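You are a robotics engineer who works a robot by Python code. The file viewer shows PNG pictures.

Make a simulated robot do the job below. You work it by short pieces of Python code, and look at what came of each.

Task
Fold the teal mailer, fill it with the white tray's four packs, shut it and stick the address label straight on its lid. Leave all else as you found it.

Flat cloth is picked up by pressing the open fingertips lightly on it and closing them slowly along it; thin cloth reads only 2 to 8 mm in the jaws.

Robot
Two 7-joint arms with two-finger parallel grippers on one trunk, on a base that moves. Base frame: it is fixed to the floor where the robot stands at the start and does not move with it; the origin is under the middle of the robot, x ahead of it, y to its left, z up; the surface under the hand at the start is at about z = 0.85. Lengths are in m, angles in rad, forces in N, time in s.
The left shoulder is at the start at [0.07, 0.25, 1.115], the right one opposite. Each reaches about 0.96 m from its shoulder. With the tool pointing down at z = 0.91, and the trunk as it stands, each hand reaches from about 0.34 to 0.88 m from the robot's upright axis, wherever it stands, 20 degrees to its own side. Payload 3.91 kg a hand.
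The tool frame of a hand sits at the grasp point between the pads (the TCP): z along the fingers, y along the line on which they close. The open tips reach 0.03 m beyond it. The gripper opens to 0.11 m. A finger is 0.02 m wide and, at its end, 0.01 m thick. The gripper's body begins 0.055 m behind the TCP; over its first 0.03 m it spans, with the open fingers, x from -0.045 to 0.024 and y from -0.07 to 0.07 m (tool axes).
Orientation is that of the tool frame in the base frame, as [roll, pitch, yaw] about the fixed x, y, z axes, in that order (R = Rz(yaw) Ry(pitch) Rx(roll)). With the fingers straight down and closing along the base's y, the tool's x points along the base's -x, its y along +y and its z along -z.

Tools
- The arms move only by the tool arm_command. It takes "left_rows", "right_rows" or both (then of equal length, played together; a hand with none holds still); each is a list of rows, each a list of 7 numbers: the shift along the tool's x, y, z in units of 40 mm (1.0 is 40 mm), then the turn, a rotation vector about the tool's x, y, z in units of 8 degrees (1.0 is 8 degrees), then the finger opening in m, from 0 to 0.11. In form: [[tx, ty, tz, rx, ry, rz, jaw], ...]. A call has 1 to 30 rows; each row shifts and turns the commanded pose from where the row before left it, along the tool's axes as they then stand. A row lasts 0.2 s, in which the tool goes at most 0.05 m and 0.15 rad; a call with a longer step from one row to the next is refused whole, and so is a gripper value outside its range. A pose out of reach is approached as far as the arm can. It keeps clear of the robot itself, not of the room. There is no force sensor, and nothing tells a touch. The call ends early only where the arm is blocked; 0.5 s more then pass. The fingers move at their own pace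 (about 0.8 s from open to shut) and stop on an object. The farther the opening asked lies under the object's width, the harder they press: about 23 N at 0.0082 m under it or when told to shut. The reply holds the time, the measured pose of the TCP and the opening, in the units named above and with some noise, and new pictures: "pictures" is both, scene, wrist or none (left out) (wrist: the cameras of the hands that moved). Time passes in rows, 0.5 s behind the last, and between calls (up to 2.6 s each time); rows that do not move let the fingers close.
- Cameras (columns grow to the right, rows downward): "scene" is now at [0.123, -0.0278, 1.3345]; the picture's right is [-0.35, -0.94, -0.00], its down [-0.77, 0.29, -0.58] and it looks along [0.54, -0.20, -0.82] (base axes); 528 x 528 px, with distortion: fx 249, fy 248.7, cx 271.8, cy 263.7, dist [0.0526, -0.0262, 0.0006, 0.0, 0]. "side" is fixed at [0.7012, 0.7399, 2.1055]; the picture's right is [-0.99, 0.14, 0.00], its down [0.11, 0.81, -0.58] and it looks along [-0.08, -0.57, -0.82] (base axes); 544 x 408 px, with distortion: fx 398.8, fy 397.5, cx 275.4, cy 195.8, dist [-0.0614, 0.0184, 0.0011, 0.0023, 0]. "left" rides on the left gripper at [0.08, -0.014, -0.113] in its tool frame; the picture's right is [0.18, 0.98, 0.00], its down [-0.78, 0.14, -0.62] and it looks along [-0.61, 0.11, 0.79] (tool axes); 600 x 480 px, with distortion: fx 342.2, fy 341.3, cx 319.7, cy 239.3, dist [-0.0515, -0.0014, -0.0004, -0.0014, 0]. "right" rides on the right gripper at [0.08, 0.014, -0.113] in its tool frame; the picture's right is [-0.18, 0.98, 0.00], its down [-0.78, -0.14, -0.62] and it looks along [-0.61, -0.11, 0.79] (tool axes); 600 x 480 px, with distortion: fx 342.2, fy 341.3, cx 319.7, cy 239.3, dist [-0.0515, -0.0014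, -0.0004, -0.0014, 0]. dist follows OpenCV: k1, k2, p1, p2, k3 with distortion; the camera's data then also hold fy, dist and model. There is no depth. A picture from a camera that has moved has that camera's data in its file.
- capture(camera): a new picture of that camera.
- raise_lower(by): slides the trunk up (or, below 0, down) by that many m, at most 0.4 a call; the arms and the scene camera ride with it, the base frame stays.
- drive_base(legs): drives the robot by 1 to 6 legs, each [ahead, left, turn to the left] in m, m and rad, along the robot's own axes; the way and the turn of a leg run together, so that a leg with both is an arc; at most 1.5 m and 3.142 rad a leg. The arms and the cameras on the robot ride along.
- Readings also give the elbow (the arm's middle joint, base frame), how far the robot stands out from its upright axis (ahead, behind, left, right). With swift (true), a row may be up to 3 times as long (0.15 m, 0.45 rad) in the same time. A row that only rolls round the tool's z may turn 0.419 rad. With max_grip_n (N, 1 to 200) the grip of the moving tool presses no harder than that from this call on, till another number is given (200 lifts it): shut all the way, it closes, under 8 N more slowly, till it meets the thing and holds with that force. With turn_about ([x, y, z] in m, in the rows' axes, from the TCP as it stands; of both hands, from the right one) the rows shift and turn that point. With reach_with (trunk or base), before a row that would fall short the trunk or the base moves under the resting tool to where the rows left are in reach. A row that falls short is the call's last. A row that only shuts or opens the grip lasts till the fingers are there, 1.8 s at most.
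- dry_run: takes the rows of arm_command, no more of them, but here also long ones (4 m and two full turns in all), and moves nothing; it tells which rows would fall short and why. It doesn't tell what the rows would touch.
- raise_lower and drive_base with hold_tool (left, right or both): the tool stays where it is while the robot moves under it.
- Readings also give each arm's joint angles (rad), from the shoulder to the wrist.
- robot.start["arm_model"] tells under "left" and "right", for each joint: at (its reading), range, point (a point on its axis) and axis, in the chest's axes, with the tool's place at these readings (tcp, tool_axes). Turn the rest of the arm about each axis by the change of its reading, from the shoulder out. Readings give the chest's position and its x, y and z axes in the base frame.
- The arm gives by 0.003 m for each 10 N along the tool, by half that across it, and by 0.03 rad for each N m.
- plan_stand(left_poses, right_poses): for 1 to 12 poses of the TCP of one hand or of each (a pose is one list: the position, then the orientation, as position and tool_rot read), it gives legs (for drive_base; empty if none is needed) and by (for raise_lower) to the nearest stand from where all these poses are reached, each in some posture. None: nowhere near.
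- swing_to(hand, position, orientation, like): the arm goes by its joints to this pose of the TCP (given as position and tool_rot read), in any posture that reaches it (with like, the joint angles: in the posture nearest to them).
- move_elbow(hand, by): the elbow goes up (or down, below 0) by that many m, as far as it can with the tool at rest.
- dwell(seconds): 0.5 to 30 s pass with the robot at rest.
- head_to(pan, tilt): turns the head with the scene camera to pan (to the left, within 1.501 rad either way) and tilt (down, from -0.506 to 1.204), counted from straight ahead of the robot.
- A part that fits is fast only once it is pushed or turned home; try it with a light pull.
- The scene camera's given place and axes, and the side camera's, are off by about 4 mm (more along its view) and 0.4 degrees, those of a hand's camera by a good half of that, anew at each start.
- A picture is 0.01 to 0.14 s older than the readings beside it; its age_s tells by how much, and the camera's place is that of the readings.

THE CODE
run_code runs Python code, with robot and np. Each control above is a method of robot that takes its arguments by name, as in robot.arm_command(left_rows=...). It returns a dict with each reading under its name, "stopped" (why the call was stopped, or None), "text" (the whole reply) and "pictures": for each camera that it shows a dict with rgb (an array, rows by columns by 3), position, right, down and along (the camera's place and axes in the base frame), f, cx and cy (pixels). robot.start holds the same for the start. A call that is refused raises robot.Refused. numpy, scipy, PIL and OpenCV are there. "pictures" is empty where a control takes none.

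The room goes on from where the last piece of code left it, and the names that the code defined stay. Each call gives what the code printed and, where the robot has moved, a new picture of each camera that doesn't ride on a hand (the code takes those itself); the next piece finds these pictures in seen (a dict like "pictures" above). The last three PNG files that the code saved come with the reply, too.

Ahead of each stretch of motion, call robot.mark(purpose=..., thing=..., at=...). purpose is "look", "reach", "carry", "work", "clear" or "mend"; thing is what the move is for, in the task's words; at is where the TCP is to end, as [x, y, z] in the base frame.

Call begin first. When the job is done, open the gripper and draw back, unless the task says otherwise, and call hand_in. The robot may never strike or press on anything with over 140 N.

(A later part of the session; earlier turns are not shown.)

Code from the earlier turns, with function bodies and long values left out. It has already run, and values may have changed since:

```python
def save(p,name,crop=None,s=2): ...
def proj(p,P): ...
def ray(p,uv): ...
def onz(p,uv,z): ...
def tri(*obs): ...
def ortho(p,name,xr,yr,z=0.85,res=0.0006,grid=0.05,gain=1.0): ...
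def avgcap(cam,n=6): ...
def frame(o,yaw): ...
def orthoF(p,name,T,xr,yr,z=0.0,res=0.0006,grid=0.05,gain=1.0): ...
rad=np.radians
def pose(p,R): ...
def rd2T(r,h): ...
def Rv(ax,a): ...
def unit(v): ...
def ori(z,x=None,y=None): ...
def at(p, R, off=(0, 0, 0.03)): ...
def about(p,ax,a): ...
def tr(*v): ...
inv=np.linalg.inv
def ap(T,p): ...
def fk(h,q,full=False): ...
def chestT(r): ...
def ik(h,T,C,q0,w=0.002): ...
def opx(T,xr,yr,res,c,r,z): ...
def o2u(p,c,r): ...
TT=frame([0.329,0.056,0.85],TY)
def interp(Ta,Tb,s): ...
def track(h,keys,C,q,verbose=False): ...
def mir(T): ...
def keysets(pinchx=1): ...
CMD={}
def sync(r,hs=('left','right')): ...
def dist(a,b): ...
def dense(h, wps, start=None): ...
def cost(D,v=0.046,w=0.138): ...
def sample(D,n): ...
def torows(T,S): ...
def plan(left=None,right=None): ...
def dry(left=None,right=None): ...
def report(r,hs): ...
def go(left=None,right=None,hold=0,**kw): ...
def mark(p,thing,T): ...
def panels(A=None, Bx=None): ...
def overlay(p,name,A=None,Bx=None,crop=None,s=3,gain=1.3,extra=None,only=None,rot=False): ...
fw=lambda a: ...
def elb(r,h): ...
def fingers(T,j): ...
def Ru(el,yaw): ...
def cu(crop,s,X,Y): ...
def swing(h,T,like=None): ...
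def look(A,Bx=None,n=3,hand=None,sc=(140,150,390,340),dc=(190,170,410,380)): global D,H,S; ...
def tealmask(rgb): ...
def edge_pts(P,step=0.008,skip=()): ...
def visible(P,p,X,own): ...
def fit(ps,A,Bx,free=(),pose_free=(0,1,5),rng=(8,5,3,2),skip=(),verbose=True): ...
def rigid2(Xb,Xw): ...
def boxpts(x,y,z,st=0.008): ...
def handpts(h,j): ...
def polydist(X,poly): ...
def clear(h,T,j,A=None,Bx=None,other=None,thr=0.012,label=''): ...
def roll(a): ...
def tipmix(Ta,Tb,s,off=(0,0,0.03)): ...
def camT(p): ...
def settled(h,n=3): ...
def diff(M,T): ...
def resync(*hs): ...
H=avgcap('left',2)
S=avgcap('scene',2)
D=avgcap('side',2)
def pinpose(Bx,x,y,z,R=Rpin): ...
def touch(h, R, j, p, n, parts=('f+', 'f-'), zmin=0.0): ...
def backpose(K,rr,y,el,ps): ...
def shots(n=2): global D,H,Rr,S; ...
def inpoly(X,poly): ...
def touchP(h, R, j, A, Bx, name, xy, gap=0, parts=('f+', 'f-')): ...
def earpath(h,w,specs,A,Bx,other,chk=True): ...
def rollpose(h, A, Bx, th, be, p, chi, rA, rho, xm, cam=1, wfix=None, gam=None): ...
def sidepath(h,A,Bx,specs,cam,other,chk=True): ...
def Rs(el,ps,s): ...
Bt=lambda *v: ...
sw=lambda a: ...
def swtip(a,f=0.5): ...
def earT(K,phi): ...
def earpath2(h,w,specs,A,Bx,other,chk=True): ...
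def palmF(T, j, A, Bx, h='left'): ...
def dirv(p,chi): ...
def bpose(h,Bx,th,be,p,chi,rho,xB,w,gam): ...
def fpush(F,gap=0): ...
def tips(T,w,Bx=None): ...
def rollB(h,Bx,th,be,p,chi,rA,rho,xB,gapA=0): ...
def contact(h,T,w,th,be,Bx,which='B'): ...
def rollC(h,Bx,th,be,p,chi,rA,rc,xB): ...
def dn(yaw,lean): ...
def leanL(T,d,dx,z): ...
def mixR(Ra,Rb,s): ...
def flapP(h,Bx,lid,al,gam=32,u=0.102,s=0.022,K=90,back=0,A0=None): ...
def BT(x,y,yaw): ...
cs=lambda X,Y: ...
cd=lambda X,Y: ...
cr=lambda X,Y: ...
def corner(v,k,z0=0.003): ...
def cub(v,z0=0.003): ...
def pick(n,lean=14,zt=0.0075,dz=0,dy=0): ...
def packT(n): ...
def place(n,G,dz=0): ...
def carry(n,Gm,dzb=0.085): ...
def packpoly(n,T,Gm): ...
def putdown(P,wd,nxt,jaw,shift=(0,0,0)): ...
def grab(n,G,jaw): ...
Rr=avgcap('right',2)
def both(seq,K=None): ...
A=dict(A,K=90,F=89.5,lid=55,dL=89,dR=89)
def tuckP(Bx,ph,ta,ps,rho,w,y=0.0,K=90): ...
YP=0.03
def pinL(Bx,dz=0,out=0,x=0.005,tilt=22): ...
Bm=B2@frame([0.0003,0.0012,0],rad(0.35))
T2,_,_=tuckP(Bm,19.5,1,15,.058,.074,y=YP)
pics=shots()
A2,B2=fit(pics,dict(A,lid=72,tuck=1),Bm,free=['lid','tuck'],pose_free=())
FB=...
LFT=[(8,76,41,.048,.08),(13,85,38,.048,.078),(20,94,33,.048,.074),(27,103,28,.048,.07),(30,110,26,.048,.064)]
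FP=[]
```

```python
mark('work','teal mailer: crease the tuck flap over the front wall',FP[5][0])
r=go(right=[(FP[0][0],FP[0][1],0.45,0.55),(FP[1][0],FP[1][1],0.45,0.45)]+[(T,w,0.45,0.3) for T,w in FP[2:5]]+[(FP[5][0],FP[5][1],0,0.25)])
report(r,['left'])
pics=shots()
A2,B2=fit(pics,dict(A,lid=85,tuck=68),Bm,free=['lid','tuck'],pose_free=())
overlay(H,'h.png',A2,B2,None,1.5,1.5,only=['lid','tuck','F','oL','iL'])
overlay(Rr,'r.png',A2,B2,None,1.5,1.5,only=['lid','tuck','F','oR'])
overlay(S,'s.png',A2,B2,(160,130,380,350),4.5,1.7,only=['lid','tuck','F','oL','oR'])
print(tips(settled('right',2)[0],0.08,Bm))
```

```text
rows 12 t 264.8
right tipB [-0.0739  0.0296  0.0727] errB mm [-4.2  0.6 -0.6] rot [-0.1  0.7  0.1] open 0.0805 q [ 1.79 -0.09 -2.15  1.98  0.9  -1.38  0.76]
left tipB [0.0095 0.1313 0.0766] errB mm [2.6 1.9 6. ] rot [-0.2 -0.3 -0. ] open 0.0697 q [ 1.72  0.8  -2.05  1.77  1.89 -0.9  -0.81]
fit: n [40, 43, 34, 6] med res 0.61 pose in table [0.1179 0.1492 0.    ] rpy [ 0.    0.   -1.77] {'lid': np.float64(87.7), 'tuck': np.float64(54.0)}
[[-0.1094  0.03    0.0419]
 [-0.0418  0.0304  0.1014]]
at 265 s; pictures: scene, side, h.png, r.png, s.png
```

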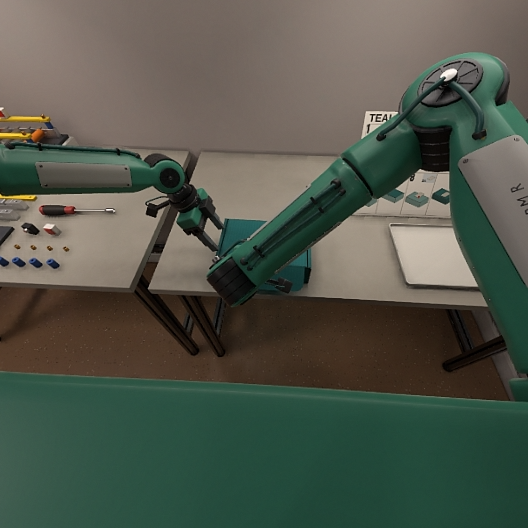

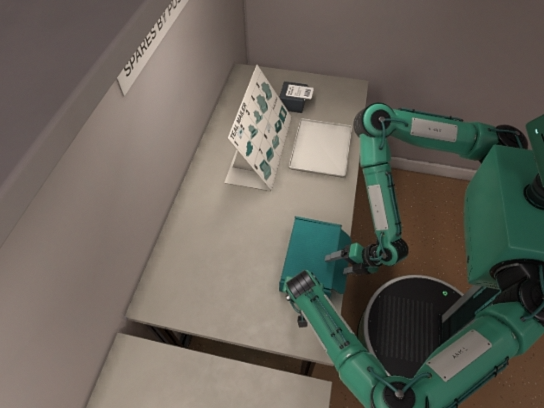

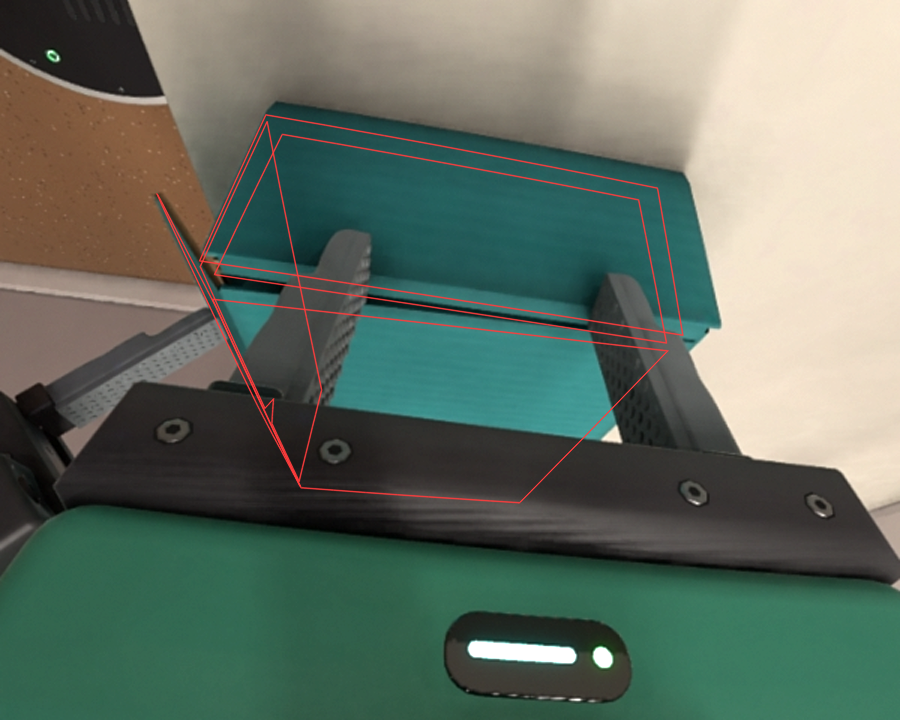

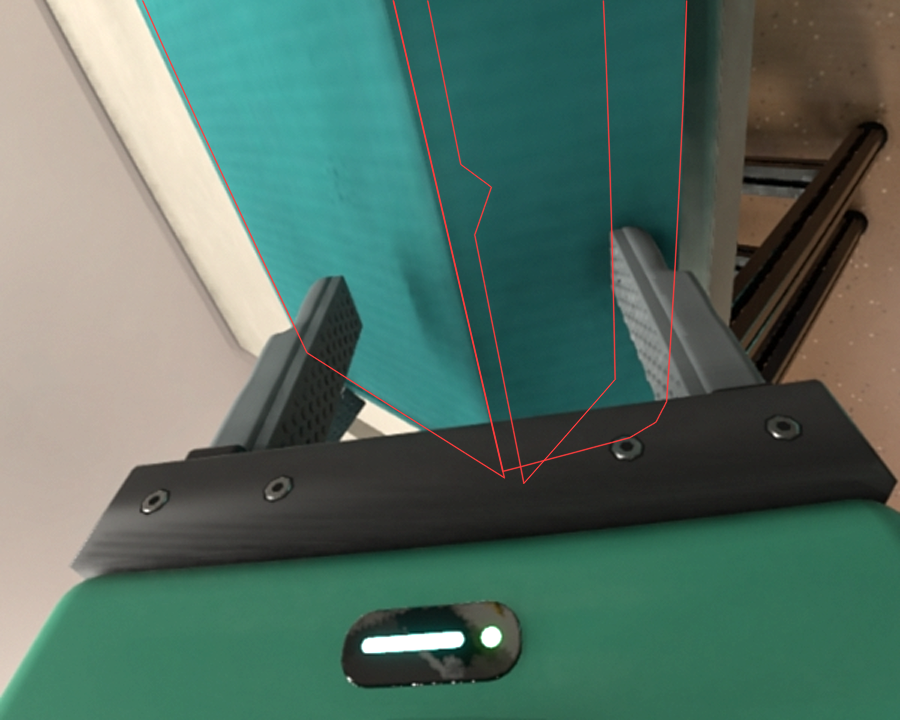

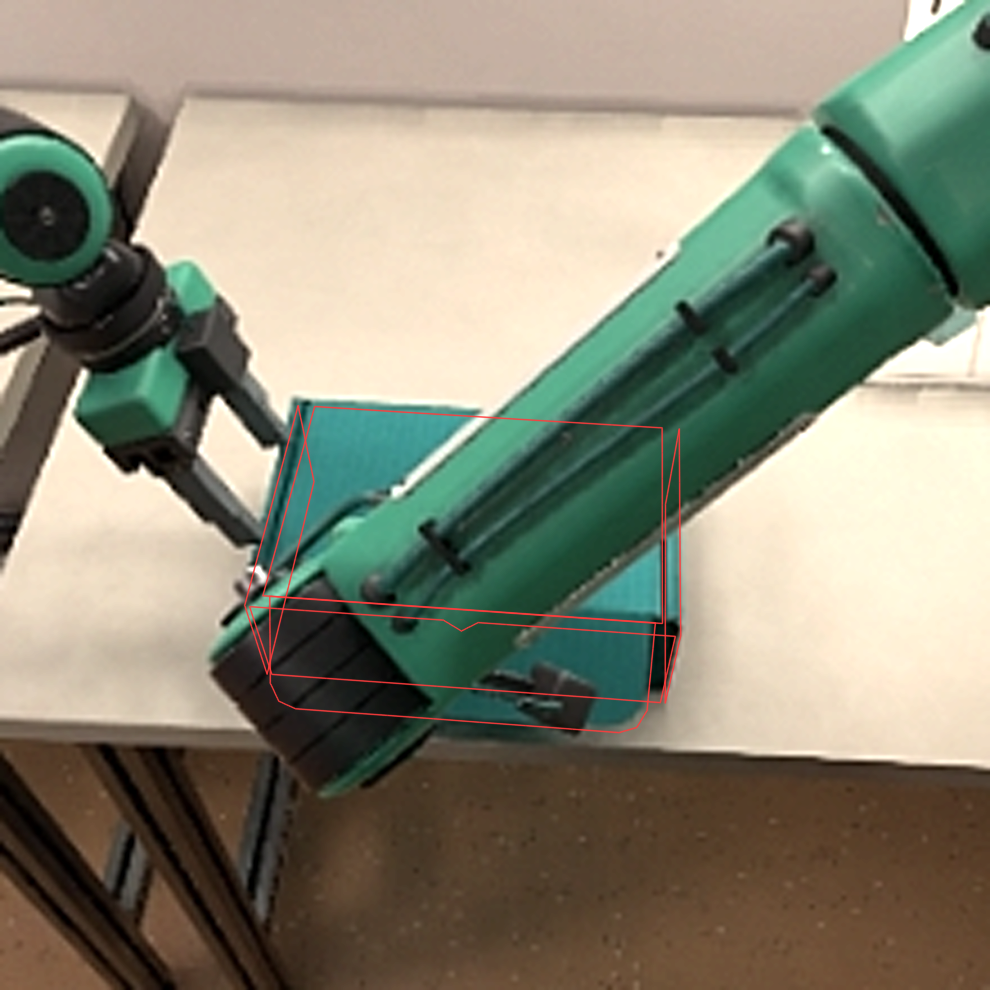

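```python
A3,B3=fit(pics,A2,Bm@tr(0.002,0,0),free=['lid','tuck'],rng=(4,3,2))
Hh=avgcap('left',3)
for uv,z in(((202,252),0.0765),((720,326),0.0765),((274,102),0.001),((688,175),0.001)):
    print(np.round(ap(inv(Bm),onz(Hh,cr(*uv),0.85+z)),4))
Bm2=Bm@tr(0.002,0,0)
LP2=[(tuckP(Bm2,*sp,y=YP)[0],sp[-1]) for sp in LFT]
mark('work','teal mailer: lift the lid by its tuck flap and fold the flap in',LP2[-1][0])
r=go(right=[(LP2[0][0],LP2[0][1],0.45,0.15),(LP2[1][0],LP2[1][1],0,0.15)])
pics=shots()
A2,B2=fit(pics,dict(A,lid=78,tuck=80),Bm2,free=['lid','tuck'],pose_free=())
overlay(H,'h.png',A2,B2,None,1.5,1.5,only=['lid','tuck','F','oL','iL'])
overlay(Rr,'r.png',A2,B2,None,1.5,1.5,only=['lid','tuck','F','oR'])
print(tips(settled('right',2)[0],0.078,Bm2))
```

```text
fit: n [48, 73, 31, 20] med res 0.45 pose in table [0.1278 0.1527 0.    ] rpy [ 0.    0.   -0.24] {'lid': np.float64(90.4), 'tuck': np.float64(41.0)}
[-0.0789  0.1295  0.0765]
[0.0904 0.1333 0.0765]
[-0.0769  0.1309  0.001 ]
[0.0906 0.1339 0.001 ]
rows 5 t 266.4
right tipB [-0.0579  0.0304  0.0916] errB mm [-2.1  1.5  0.7] rot [-0.2  0.4  0.4] open 0.0796 q [ 1.82 -0.04 -2.1   1.96  0.99 -1.32  0.64]
fit: n [41, 26, 20, 8] med res 0.80 pose in table [0.1199 0.1491 0.    ] rpy [ 0.    0.   -1.77] {'lid': np.float64(71.2), 'tuck': np.float64(88.5)}
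[[-0.0971  0.031   0.0638]
 [-0.0274  0.0317  0.1176]]
at 266 s; pictures: scene, side, h.png, r.png
```

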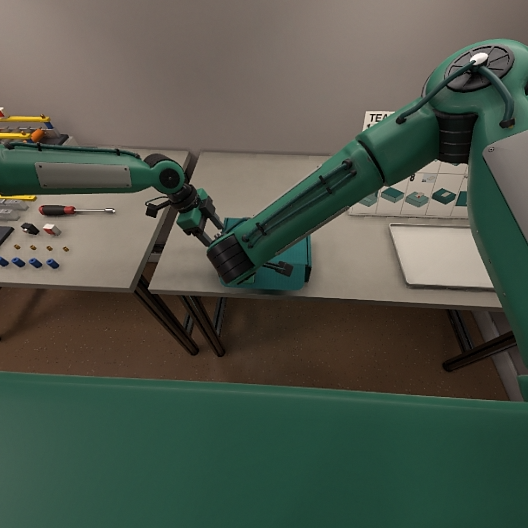

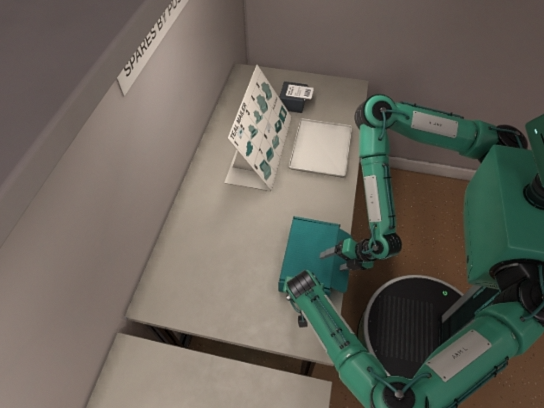

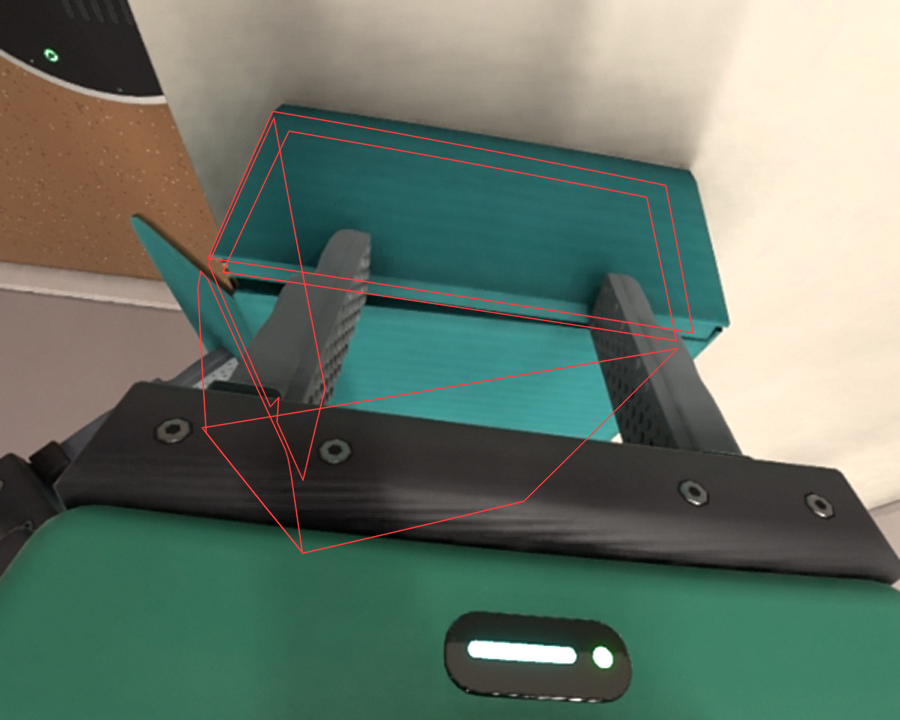

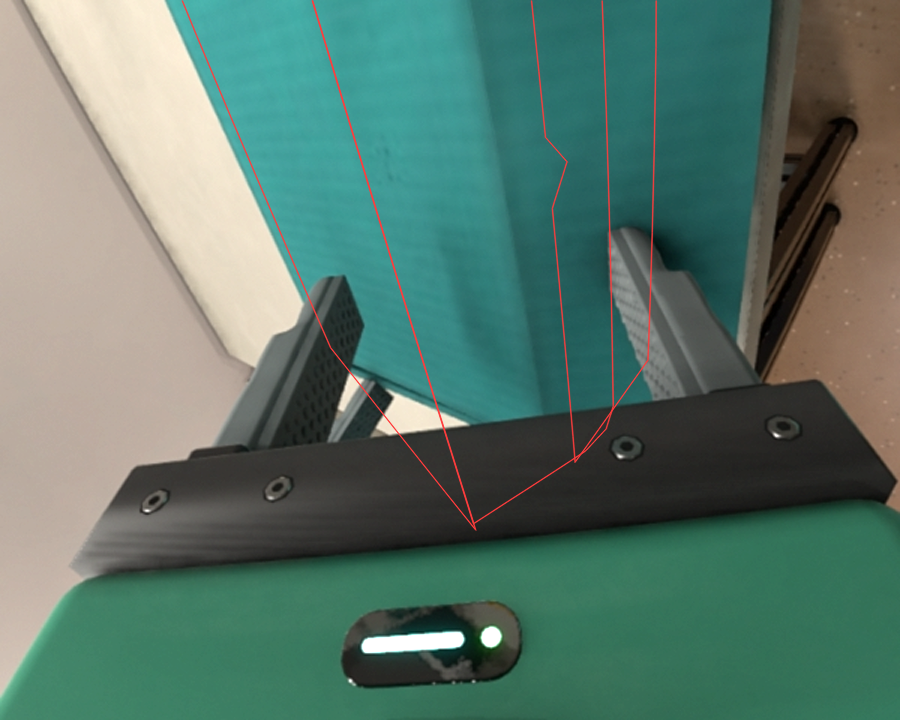

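```python
Hh=avgcap('left',3)
Xs=np.array([ap(inv(Bm),onz(Hh,cr(*uv),0.85+z)) for uv,z in(((211,253),0.0765),((729,324),0.0765),((282,105),0.001),((694,172),0.001))]);print(np.round(Xs,4))
pics=shots(4)
A2,B2=fit(pics,dict(A,lid=89.5,tuck=38),Bm@frame([0.008,0.002,0],rad(1)),free=['tuck'],rng=(5,3,2))
overlay(H,'h.png',A2,B2,None,1.5,1.5,only=['lid','tuck','F','oL','iL'])
overlay(Rr,'r.png',A2,B2,None,1.5,1.5,only=['lid','tuck','F','oR'])
overlay(D,'d.png',A2,B2,(260,190,390,320),7,1.5,only=['lid','tuck','F','oL','oR'])
print(tips(settled('right',2)[0],0.078,B2),tips(settled('left',2)[0],0.07,B2))
```

```text
[[-0.0773  0.1276  0.0765]
 [ 0.0921  0.1329  0.0765]
 [-0.075   0.128   0.001 ]
 [ 0.0916  0.1337  0.001 ]]
fit: n [62, 72, 37, 12] med res 0.61 pose in table [0.132  0.1522 0.    ] rpy [0.   0.   0.52] {'tuck': np.float64(30.0)}
[[-0.1079  0.0319  0.0638]
 [-0.0383  0.0299  0.1176]] [[ 0.0368  0.1273  0.076 ]
 [-0.0432  0.1297  0.0753]]
at 266 s; pictures: h.png, r.png, d.png
```

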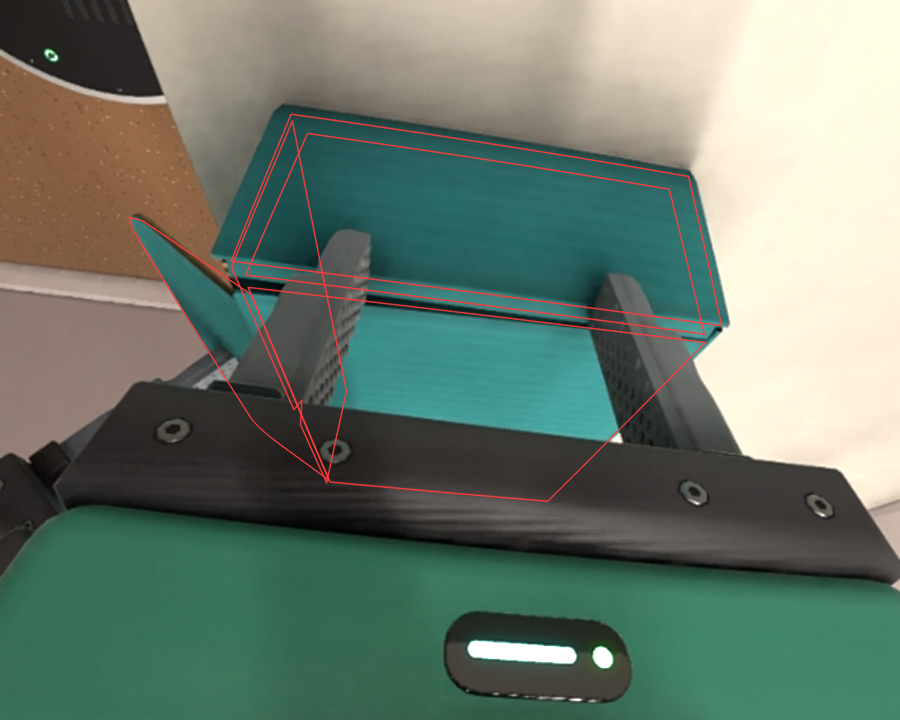

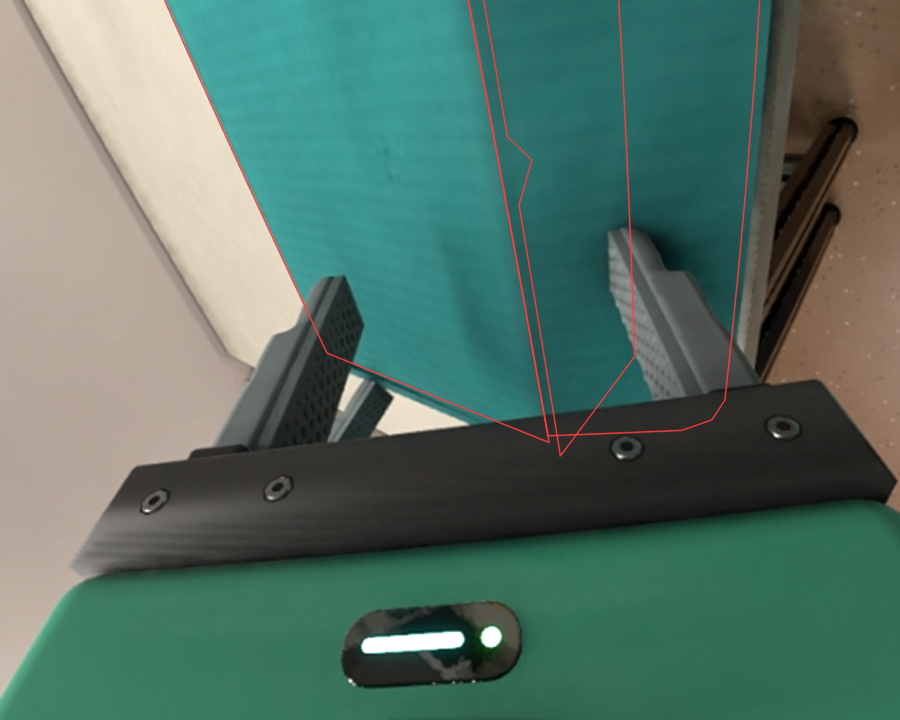

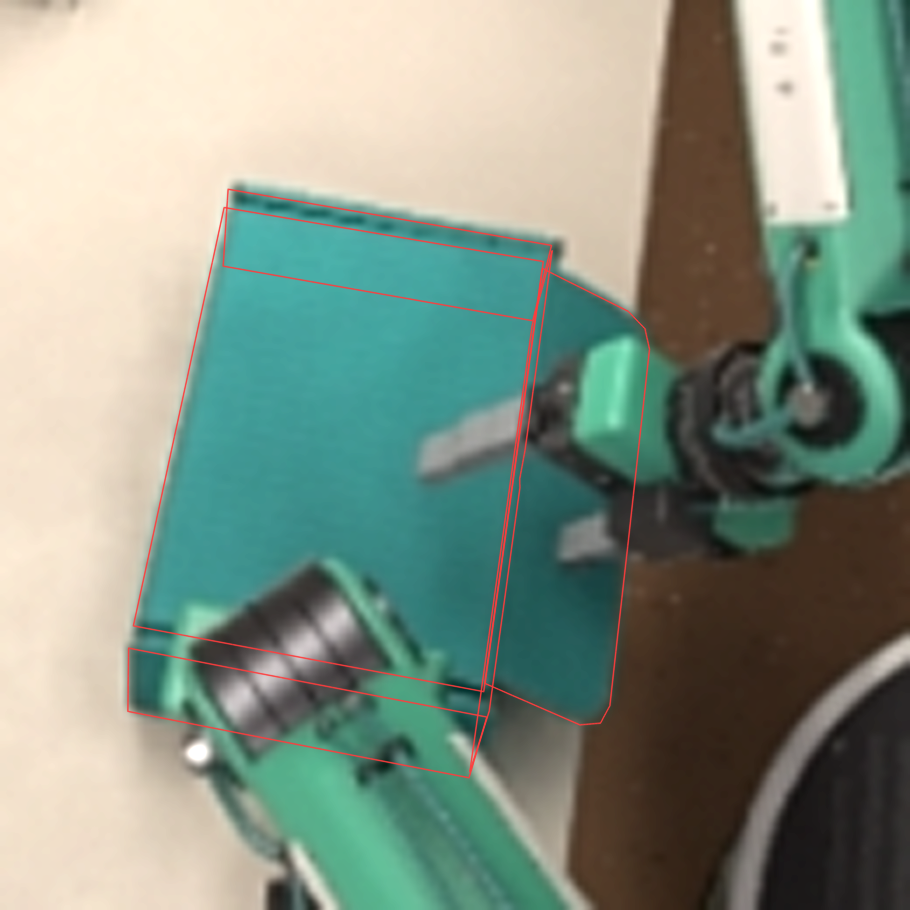

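```python
Bm=TT@frame([0.1305,0.152,0],rad(0.3));B=Bm.copy()
UP=[(6,27,31,.038,.078),(14,24,20,.046,.076),(22,22,10,.054,.074),(30,21,0,.060,.072)]
w_=[]
for sp in UP:
    T,g,a=tuckP(Bm,*sp,y=YP);w_.append((T,sp[-1],0.45,0.4))
    print(sp,tips(T,sp[-1],Bm).tolist(),'A(u,gap)',g)
w_[-1]=w_[-1][:2]+(0,0.3)
mark('mend','teal mailer: let the lid rise to fold its tuck flap in',w_[-1][0])
r=go(right=w_)
pics=shots(3)
A2,B2=fit(pics,dict(A,lid=62,tuck=22),Bm,free=['lid','tuck'],pose_free=())
overlay(H,'h.png',A2,B2,None,1.5,1.5,only=['lid','tuck','F','oL','iL'])
overlay(Rr,'r.png',A2,B2,None,1.5,1.5,only=['lid','tuck','F','oR'])
overlay(S,'s.png',A2,B2,(160,110,380,330),4.5,1.7,only=['lid','tuck','F','oL','oR'])
print(tips(settled('right',2)[0],0.072,Bm))
```

```text
(6, 27, 31, 0.038, 0.078) [[-0.1089, 0.03, 0.0835], [-0.0334, 0.03, 0.1288]] A(u,gap) [0.1233 0.0355]
(14, 24, 20, 0.046, 0.076) [[-0.1141, 0.03, 0.1102], [-0.0333, 0.03, 0.1396]] A(u,gap) [0.1303 0.0293]
(22, 22, 10, 0.054, 0.074) [[-0.1155, 0.03, 0.1384], [-0.0328, 0.03, 0.153]] A(u,gap) [0.1384 0.0242]
(30, 21, 0, 0.06, 0.072) [[-0.1107, 0.03, 0.1669], [-0.0287, 0.03, 0.1669]] A(u,gap) [0.1445 0.0194]
rows 10 t 268.8
right tipB [-0.0696  0.0295  0.1684] errB mm [ 0.1 -0.7  1.5] rot [ 0.3 -0.   0.2] open 0.0725 q [ 1.81  0.13 -1.83  1.68  1.78 -1.32 -0.08]
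fit: n [58, 49, 30, 18] med res 0.50 pose in table [0.1305 0.152  0.    ] rpy [0.  0.  0.3] {'lid': np.float64(80.7), 'tuck': np.float64(14.3)}
[[-0.1102  0.0293  0.1681]
 [-0.0282  0.0296  0.1682]]
at 269 s; pictures: scene, side, h.png, r.png, s.png
```

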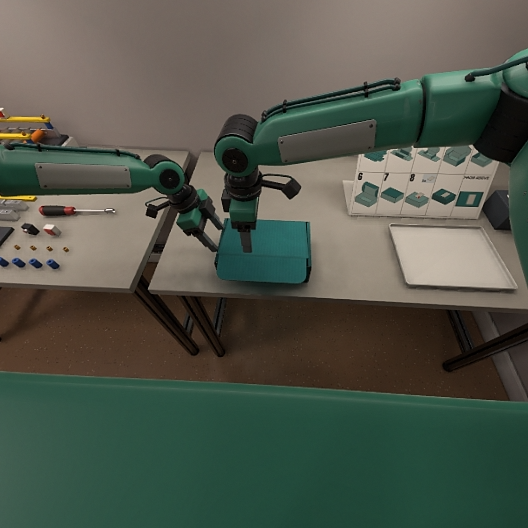

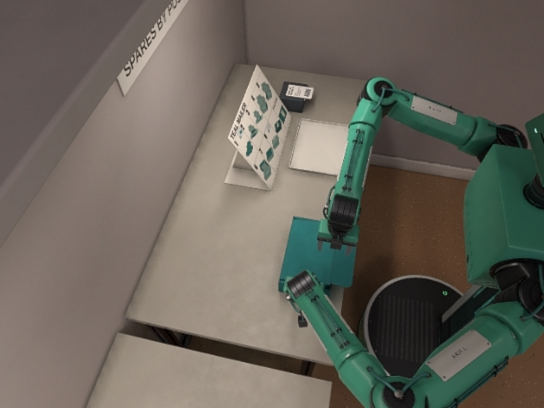

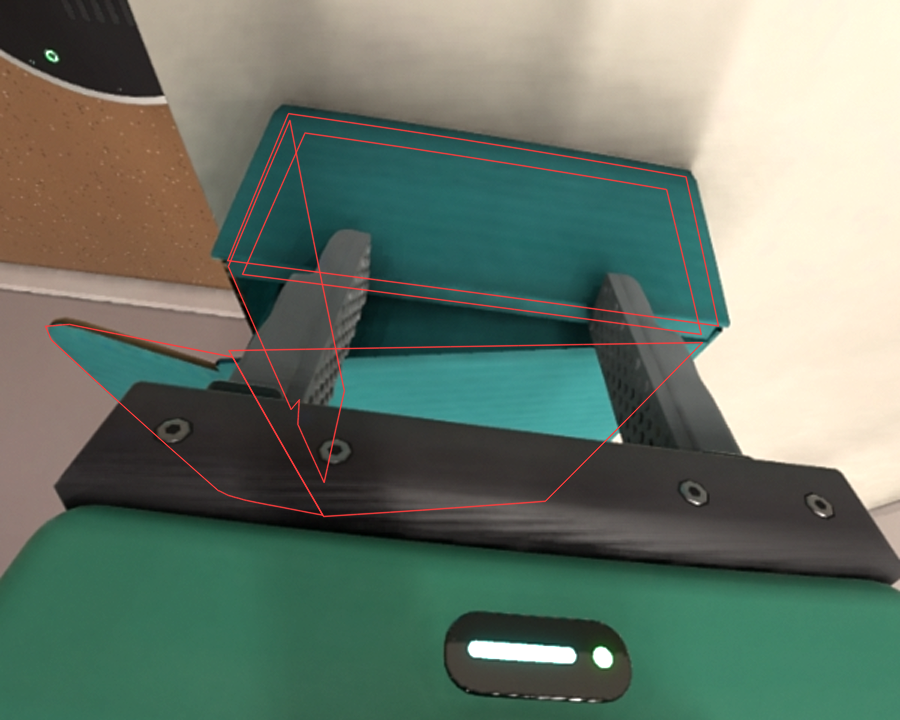

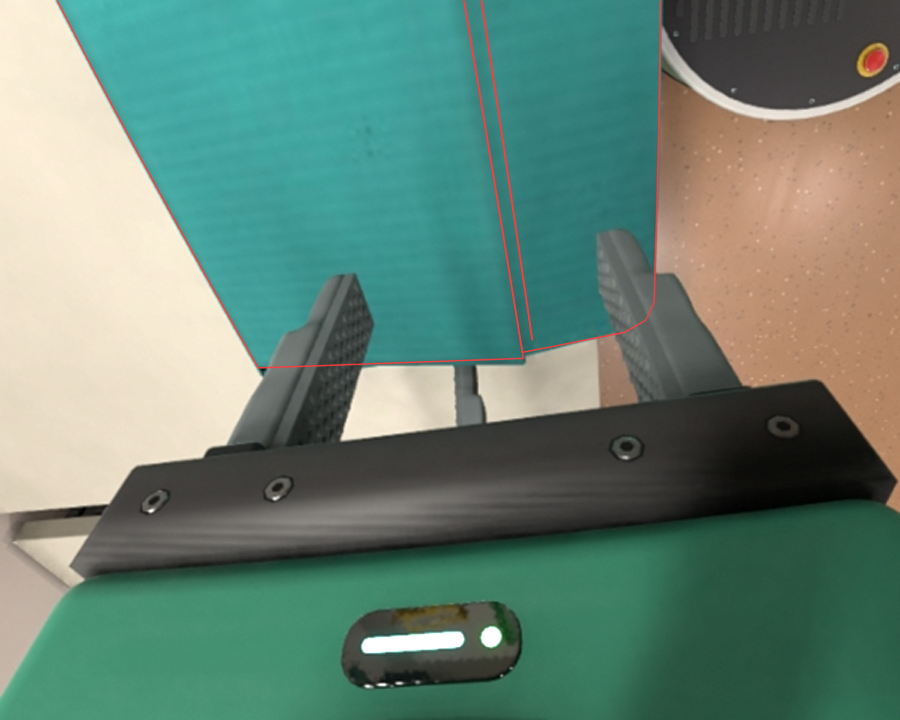

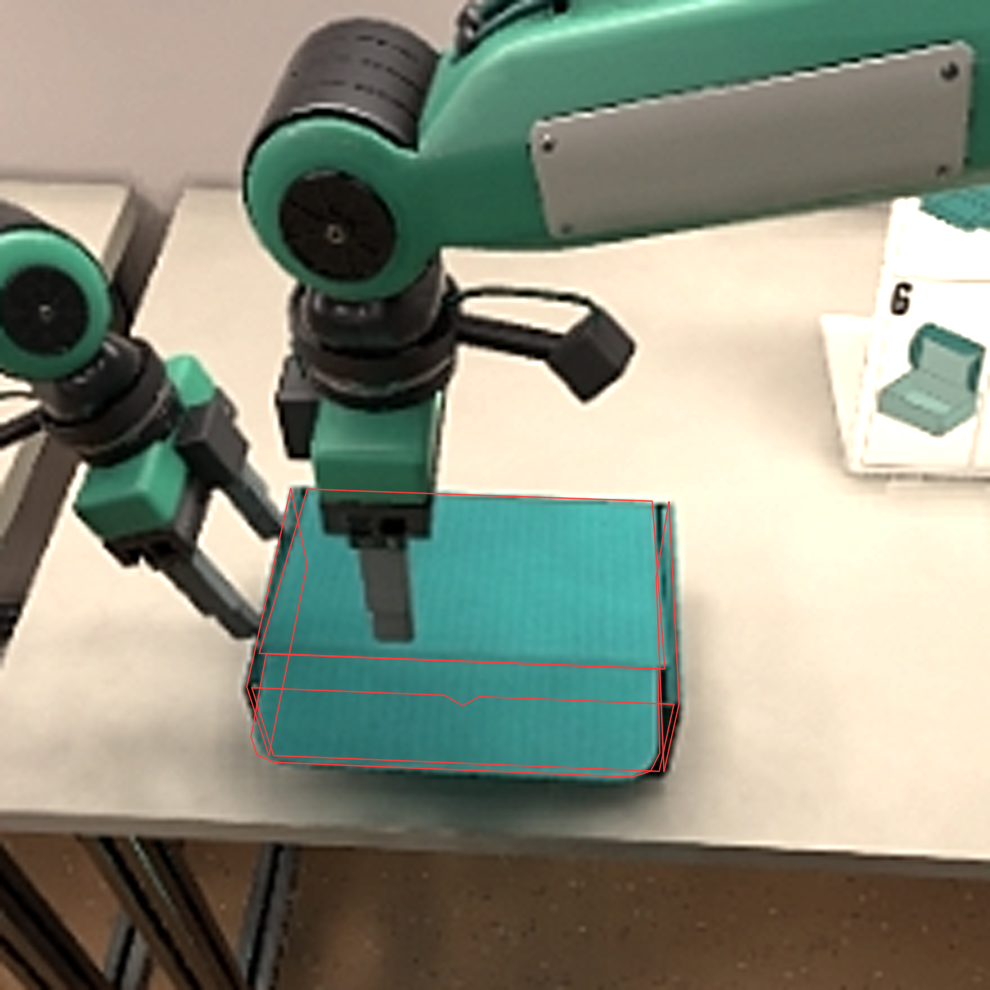

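```python
A3,B3=fit(pics,A2,Bm,free=['lid','tuck'],rng=(4,3,2))
def edgeP(Bx,ph,ta,ps,w,e=0.009,y=0.0,gap=0.0,K=90):
    a=dict(A,K=K,lid=180-K-ph,tuck=ta);P,TS=panels(a,Bx);W=TS['tuck']
    R=Bx[:3,:3]@ori([np.sin(rad(ps)),0,-np.cos(rad(ps))],x=[0,-1,0])
    E=ap(W,[[.383,y,0],[.383,y,.003]]);p=E[np.argmax(E@R[:,1])]
    T=at(p,R,(0,w/2-gap,.03-e))
    LA=ap(inv(TS['lid'])@T,handpts('right',w)['f-']);LA=LA[LA[:,0]<.316];k=LA[:,2].argmax()
    return T,np.round([LA[k,0]-.156,-LA[k,2]],4),a
YP=0.05
EP=[(9.3,14,15,.105),(15,32,18,.105),(21,52,22,.105),(27,72,24,.105),(33,92,21,.105),(33.5,75,18,.10),(34,58,12,.095),(34,42,5,.09)]
for sp in EP:
    T,g,a=edgeP(Bm,*sp,y=YP)
    print(sp,tips(T,sp[-1],Bm).tolist(),'A(u,gap)',g,'tuck tip',np.round(ap(inv(Bm),panels(a,Bm)[0]['tuck'][3])[[0,2]],4))
    clear('right',T,sp[-1],a,Bm,other=(CMD['left'],0.07),thr=0.008,label='      ')
E0=edgeP(Bm,*EP[0],y=YP,gap=0.008)[0]
apw=[(tr(*(Bm[:3,0]*-0.006))@tr(0,0,0.03)@E0,0.105,0.45,0.9),(E0,0.105,0,0.5)]
for i,(T,j) in enumerate(plan(right=apw)['right']): clear('right',T,j,A2,Bm,other=(CMD['left'],0.07),thr=0.012,label=str(i))
_=dry(right=apw+[(edgeP(Bm,*sp,y=YP)[0],sp[-1],0.4,0.3) for sp in EP])
```

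```text
fit: n [71, 51, 23, 18] med res 0.36 pose in table [0.1282 0.1507 0.    ] rpy [ 0.   0.  -0.2] {'lid': np.float64(79.0), 'tuck': np.float64(20.5)}
(9.3, 14, 15, 0.105) [[-0.1461, 0.05, 0.0851], [-0.035, 0.05, 0.1149]] A(u,gap) [0.1252 0.0156] tuck tip [-0.1437  0.0966]
       f+/tuck -1
(15, 32, 18, 0.105) [[-0.1391, 0.05, 0.0862], [-0.0298, 0.05, 0.1218]] A(u,gap) [0.1229 0.0108] tuck tip [-0.1376  0.0978]
       f+/tuck -1
(21, 52, 22, 0.105) [[-0.1278, 0.05, 0.0895], [-0.0211, 0.05, 0.1326]] A(u,gap) [0.1191 0.0109] tuck tip [-0.1257  0.0985]
       f+/tuck 1
(27, 72, 24, 0.105) [[-0.1107, 0.05, 0.0914], [-0.0057, 0.05, 0.1382]] A(u,gap) [0.1084 0.0102] tuck tip [-0.1088  0.1006]
       f+/tuck 1
(33, 92, 21, 0.105) [[-0.0901, 0.05, 0.0954], [0.0173, 0.05, 0.1366]] A(u,gap) [0.0891 0.0101] tuck tip [-0.0874  0.1048]
       f+/tuck 1
(33.5, 75, 18, 0.1) [[-0.1055, 0.05, 0.1102], [-0.0009, 0.05, 0.1442]] A(u,gap) [0.1088 0.0059] tuck tip [-0.1025  0.1192]
       f+/tuck 1, f-/lid 6
(34, 58, 12, 0.095) [[-0.1166, 0.05, 0.1293], [-0.0139, 0.05, 0.1511]] A(u,gap) [0.1238 0.0037] tuck tip [-0.1129  0.1378]
       f+/tuck 1, f-/lid 4
(34, 42, 5, 0.09) [[-0.1226, 0.05, 0.148], [-0.0229, 0.05, 0.1567]] A(u,gap) [0.1349 0.0038] tuck tip [-0.1182  0.1559]
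       f+/tuck 1, f-/lid 4
0 
1 
2 
3 f+/tuck 6
4 f+/tuck 7
dry n=13: every row is in reach
at 269 s; pictures: scene, side
```

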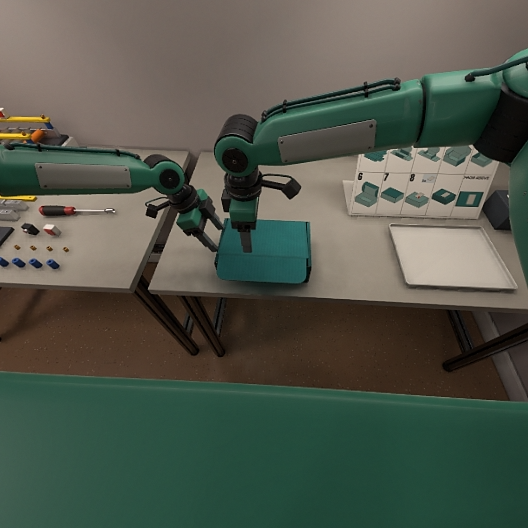

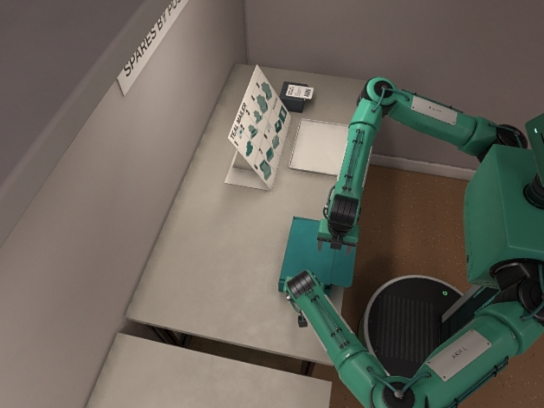

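```python
Bm=TT@frame([0.129,0.151,0],rad(0.0));B=Bm.copy()
EP[0]=(11,20,15,.105);EP[1]=(16,36,18,.105)
E0=edgeP(Bm,*EP[0],y=YP,gap=0.007,e=0.010)[0]
apw=[(tr(*(Bm[:3,0]*-0.008))@tr(0,0,0.03)@E0,0.105,0.45,0.9),(E0,0.105,0,0.5)]
PLn=tr(0,0,-0.005)@CMD['left']
mark('reach','teal mailer: the tuck flap\'s free edge',E0)
r=go(right=apw,left=[(PLn,0.07,0,0.3)])
pics=shots(3)
A2=dict(A,lid=79,tuck=20)
overlay(H,'h.png',A2,Bm,None,1.5,1.5,only=['lid','tuck','F','oL','iL'])
overlay(Rr,'r.png',A2,Bm,None,1.5,1.5,only=['lid','tuck','F','oR'],extra=fingers(settled('right',2)[0],0.105))
print(tips(settled('right',2)[0],0.105,Bm))
```

```text
rows 5 t 270.3
left tipB [-0.0009  0.129   0.0774] errB mm [ 2.  -0.1 11.7] rot [-0.5 -0.4  0.1] open 0.0703 q [ 1.72  0.8  -2.04  1.77  1.9  -0.89 -0.81]
right tipB [-0.0959  0.051   0.0969] errB mm [-0.3  0.9  0.1] rot [0.1 0.1 0. ] open 0.1079 q [ 1.81  0.01 -1.98  1.83  1.43 -1.18  0.28]
[[-0.1521  0.049   0.084 ]
 [-0.041   0.049   0.1136]]
at 270 s; pictures: scene, side, h.png, r.png
```

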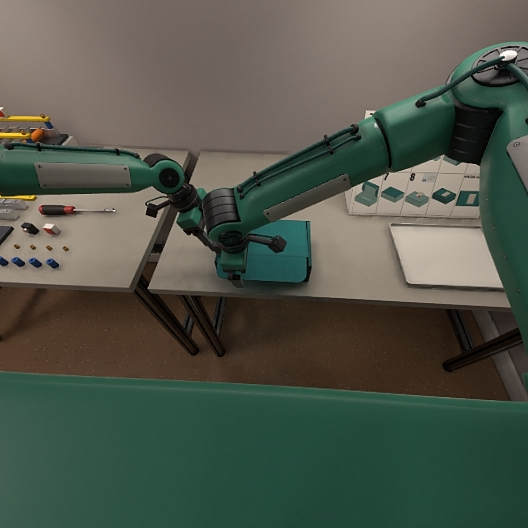

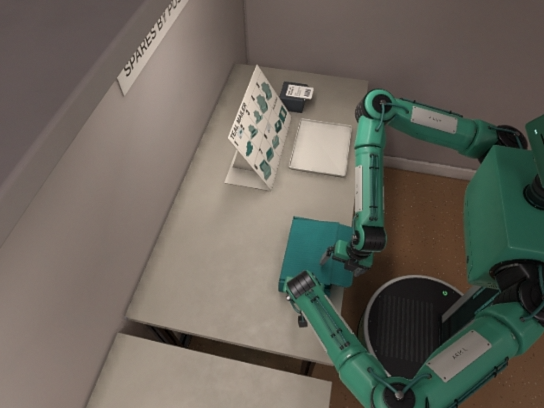

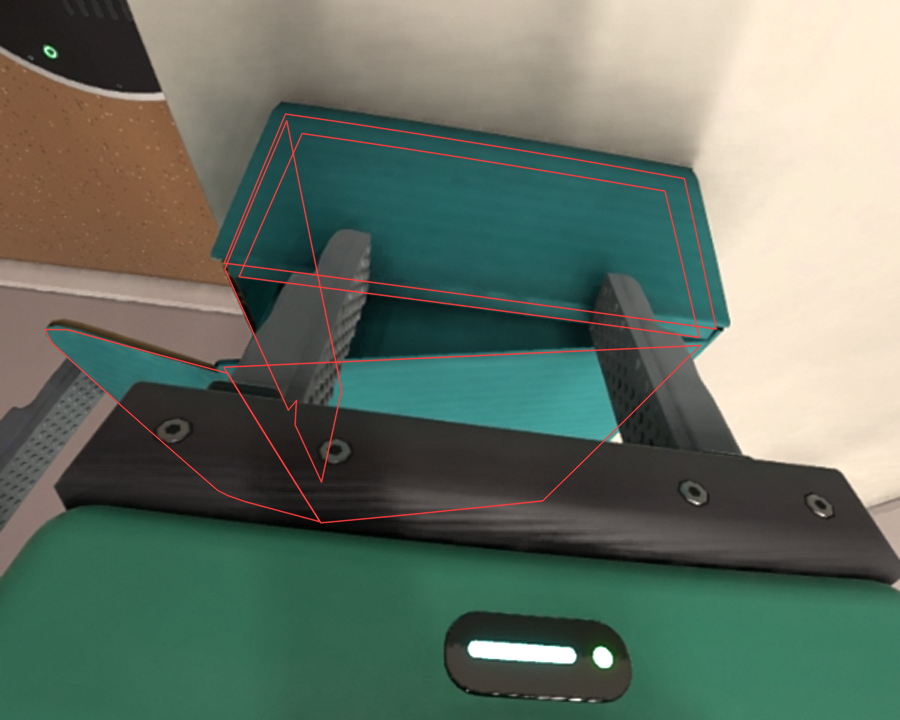

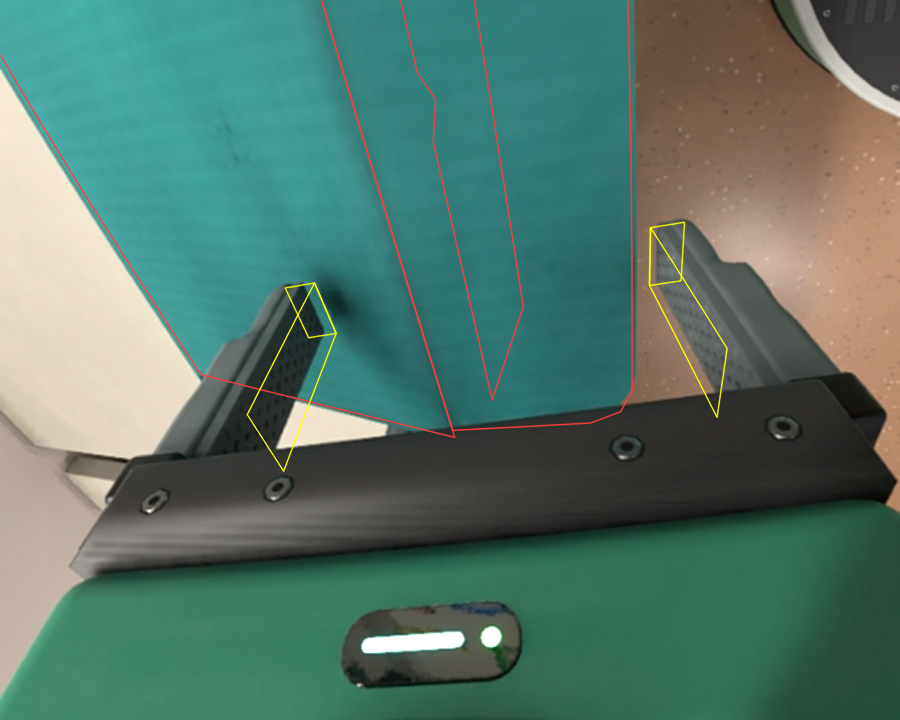

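```python
EW=[(edgeP(Bm,*sp,y=YP,e=0.010)[0],sp[-1]) for sp in EP]
mark('work','teal mailer: crease the tuck flap by its edge',EW[4][0])
r=go(right=[(EW[0][0],.105,0.3,0.15),(EW[1][0],.105,0.45,0.15),(EW[2][0],.105,0,0.2)])
report(r,['left'])
pics=shots(3)
A2,B2=fit(pics,dict(A,lid=70,tuck=48),Bm,free=['lid','tuck'])
overlay(H,'h.png',A2,B2,None,1.5,1.5,only=['lid','tuck','F','oL','iL'])
overlay(Rr,'r.png',A2,B2,None,1.5,1.5,only=['lid','tuck','F','oR'])
```

```text
rows 6 t 272.3
right tipB [-0.077   0.0494  0.111 ] errB mm [-2.9 -0.6  0.9] rot [ 0.   0.2 -0. ] open 0.1062 q [ 1.84  0.   -2.    1.85  1.34 -1.19  0.35]
left tipB [-0.0009  0.1291  0.0774] errB mm [ 1.9  0.  11.7] rot [-0.5 -0.4  0.1] open 0.0703 q [ 1.72  0.8  -2.04  1.77  1.9  -0.89 -0.81]
fit: n [52, 43, 21, 15] med res 0.34 pose in table [0.1323 0.1537 0.    ] rpy [0.  0.  0.2] {'lid': np.float64(71.8), 'tuck': np.float64(39.8)}
at 272 s; pictures: scene, side, h.png, r.png
```

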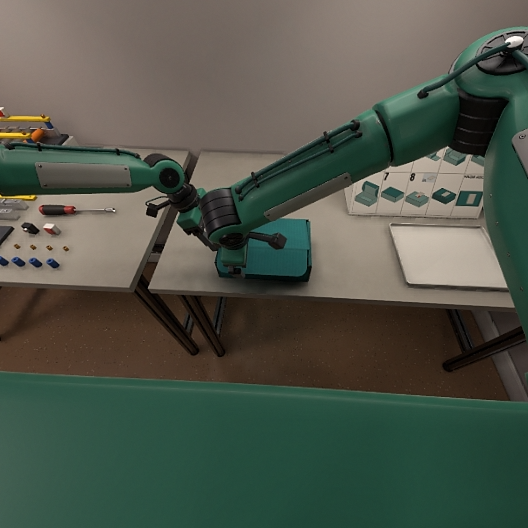

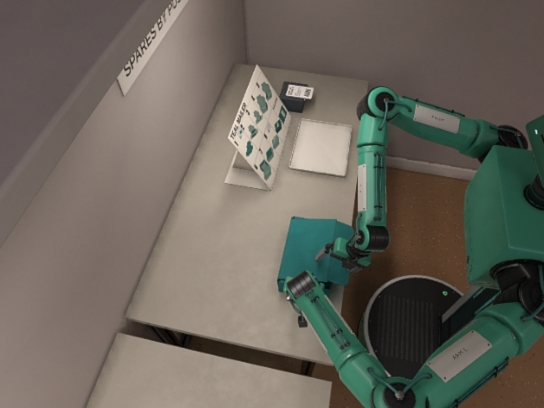

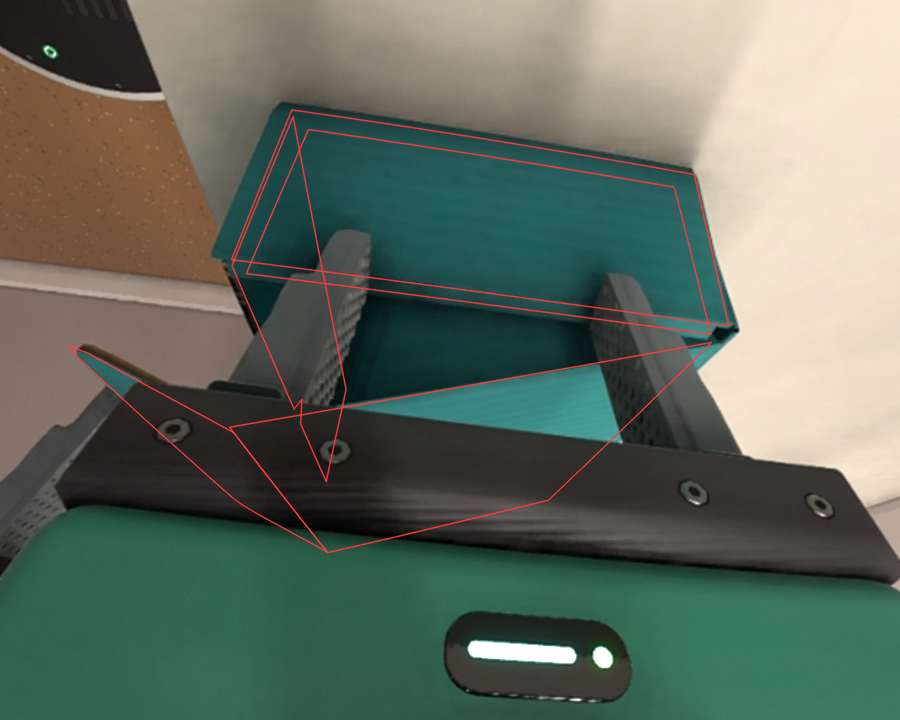

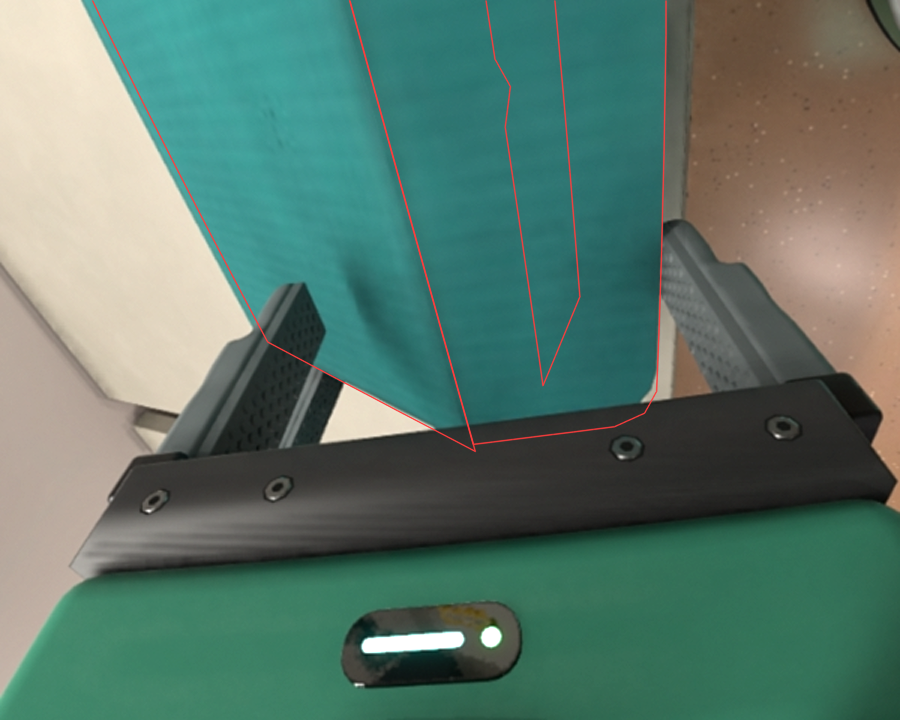

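```python
Bs=Bm@tr(0.005,0,0)
EW=[(edgeP(Bs,*sp,y=YP,e=0.010)[0],sp[-1]) for sp in EP]
r=go(right=[(EW[3][0],.105,0.45,0.22),(EW[4][0],.105,0,0.22)])
report(r,['left'])
pics=shots(3)
A2,B2=fit(pics,dict(A,K=87.5,lid=60,tuck=88),Bm,free=['lid','tuck'],pose_free=())
overlay(H,'h.png',A2,B2,None,1.5,1.5,only=['lid','tuck','F','oL','iL'])
overlay(Rr,'r.png',A2,B2,None,1.5,1.5,only=['lid','tuck','F','oR'])
overlay(S,'s.png',A2,B2,(160,110,380,330),4.5,1.7,only=['lid','tuck','F','oL','oR'])
```

```text
rows 6 t 273.9
right tipB [-0.0318  0.0499  0.1171] errB mm [-0.7 -0.1  2. ] rot [-0.   0.1  0.1] open 0.1059 q [ 1.83  0.02 -2.    1.73  1.38 -1.16  0.2 ]
left tipB [-0.0009  0.1291  0.0774] errB mm [ 1.9  0.  11.7] rot [-0.5 -0.5  0.1] open 0.0703 q [ 1.71  0.8  -2.04  1.77  1.89 -0.89 -0.81]
fit: n [60, 33, 6, 0] med res 0.75 pose in table [0.129 0.151 0.   ] rpy [0. 0. 0.] {'lid': np.float64(67.9), 'tuck': np.float64(95.9)}
at 274 s; pictures: scene, side, h.png, r.png, s.png
```

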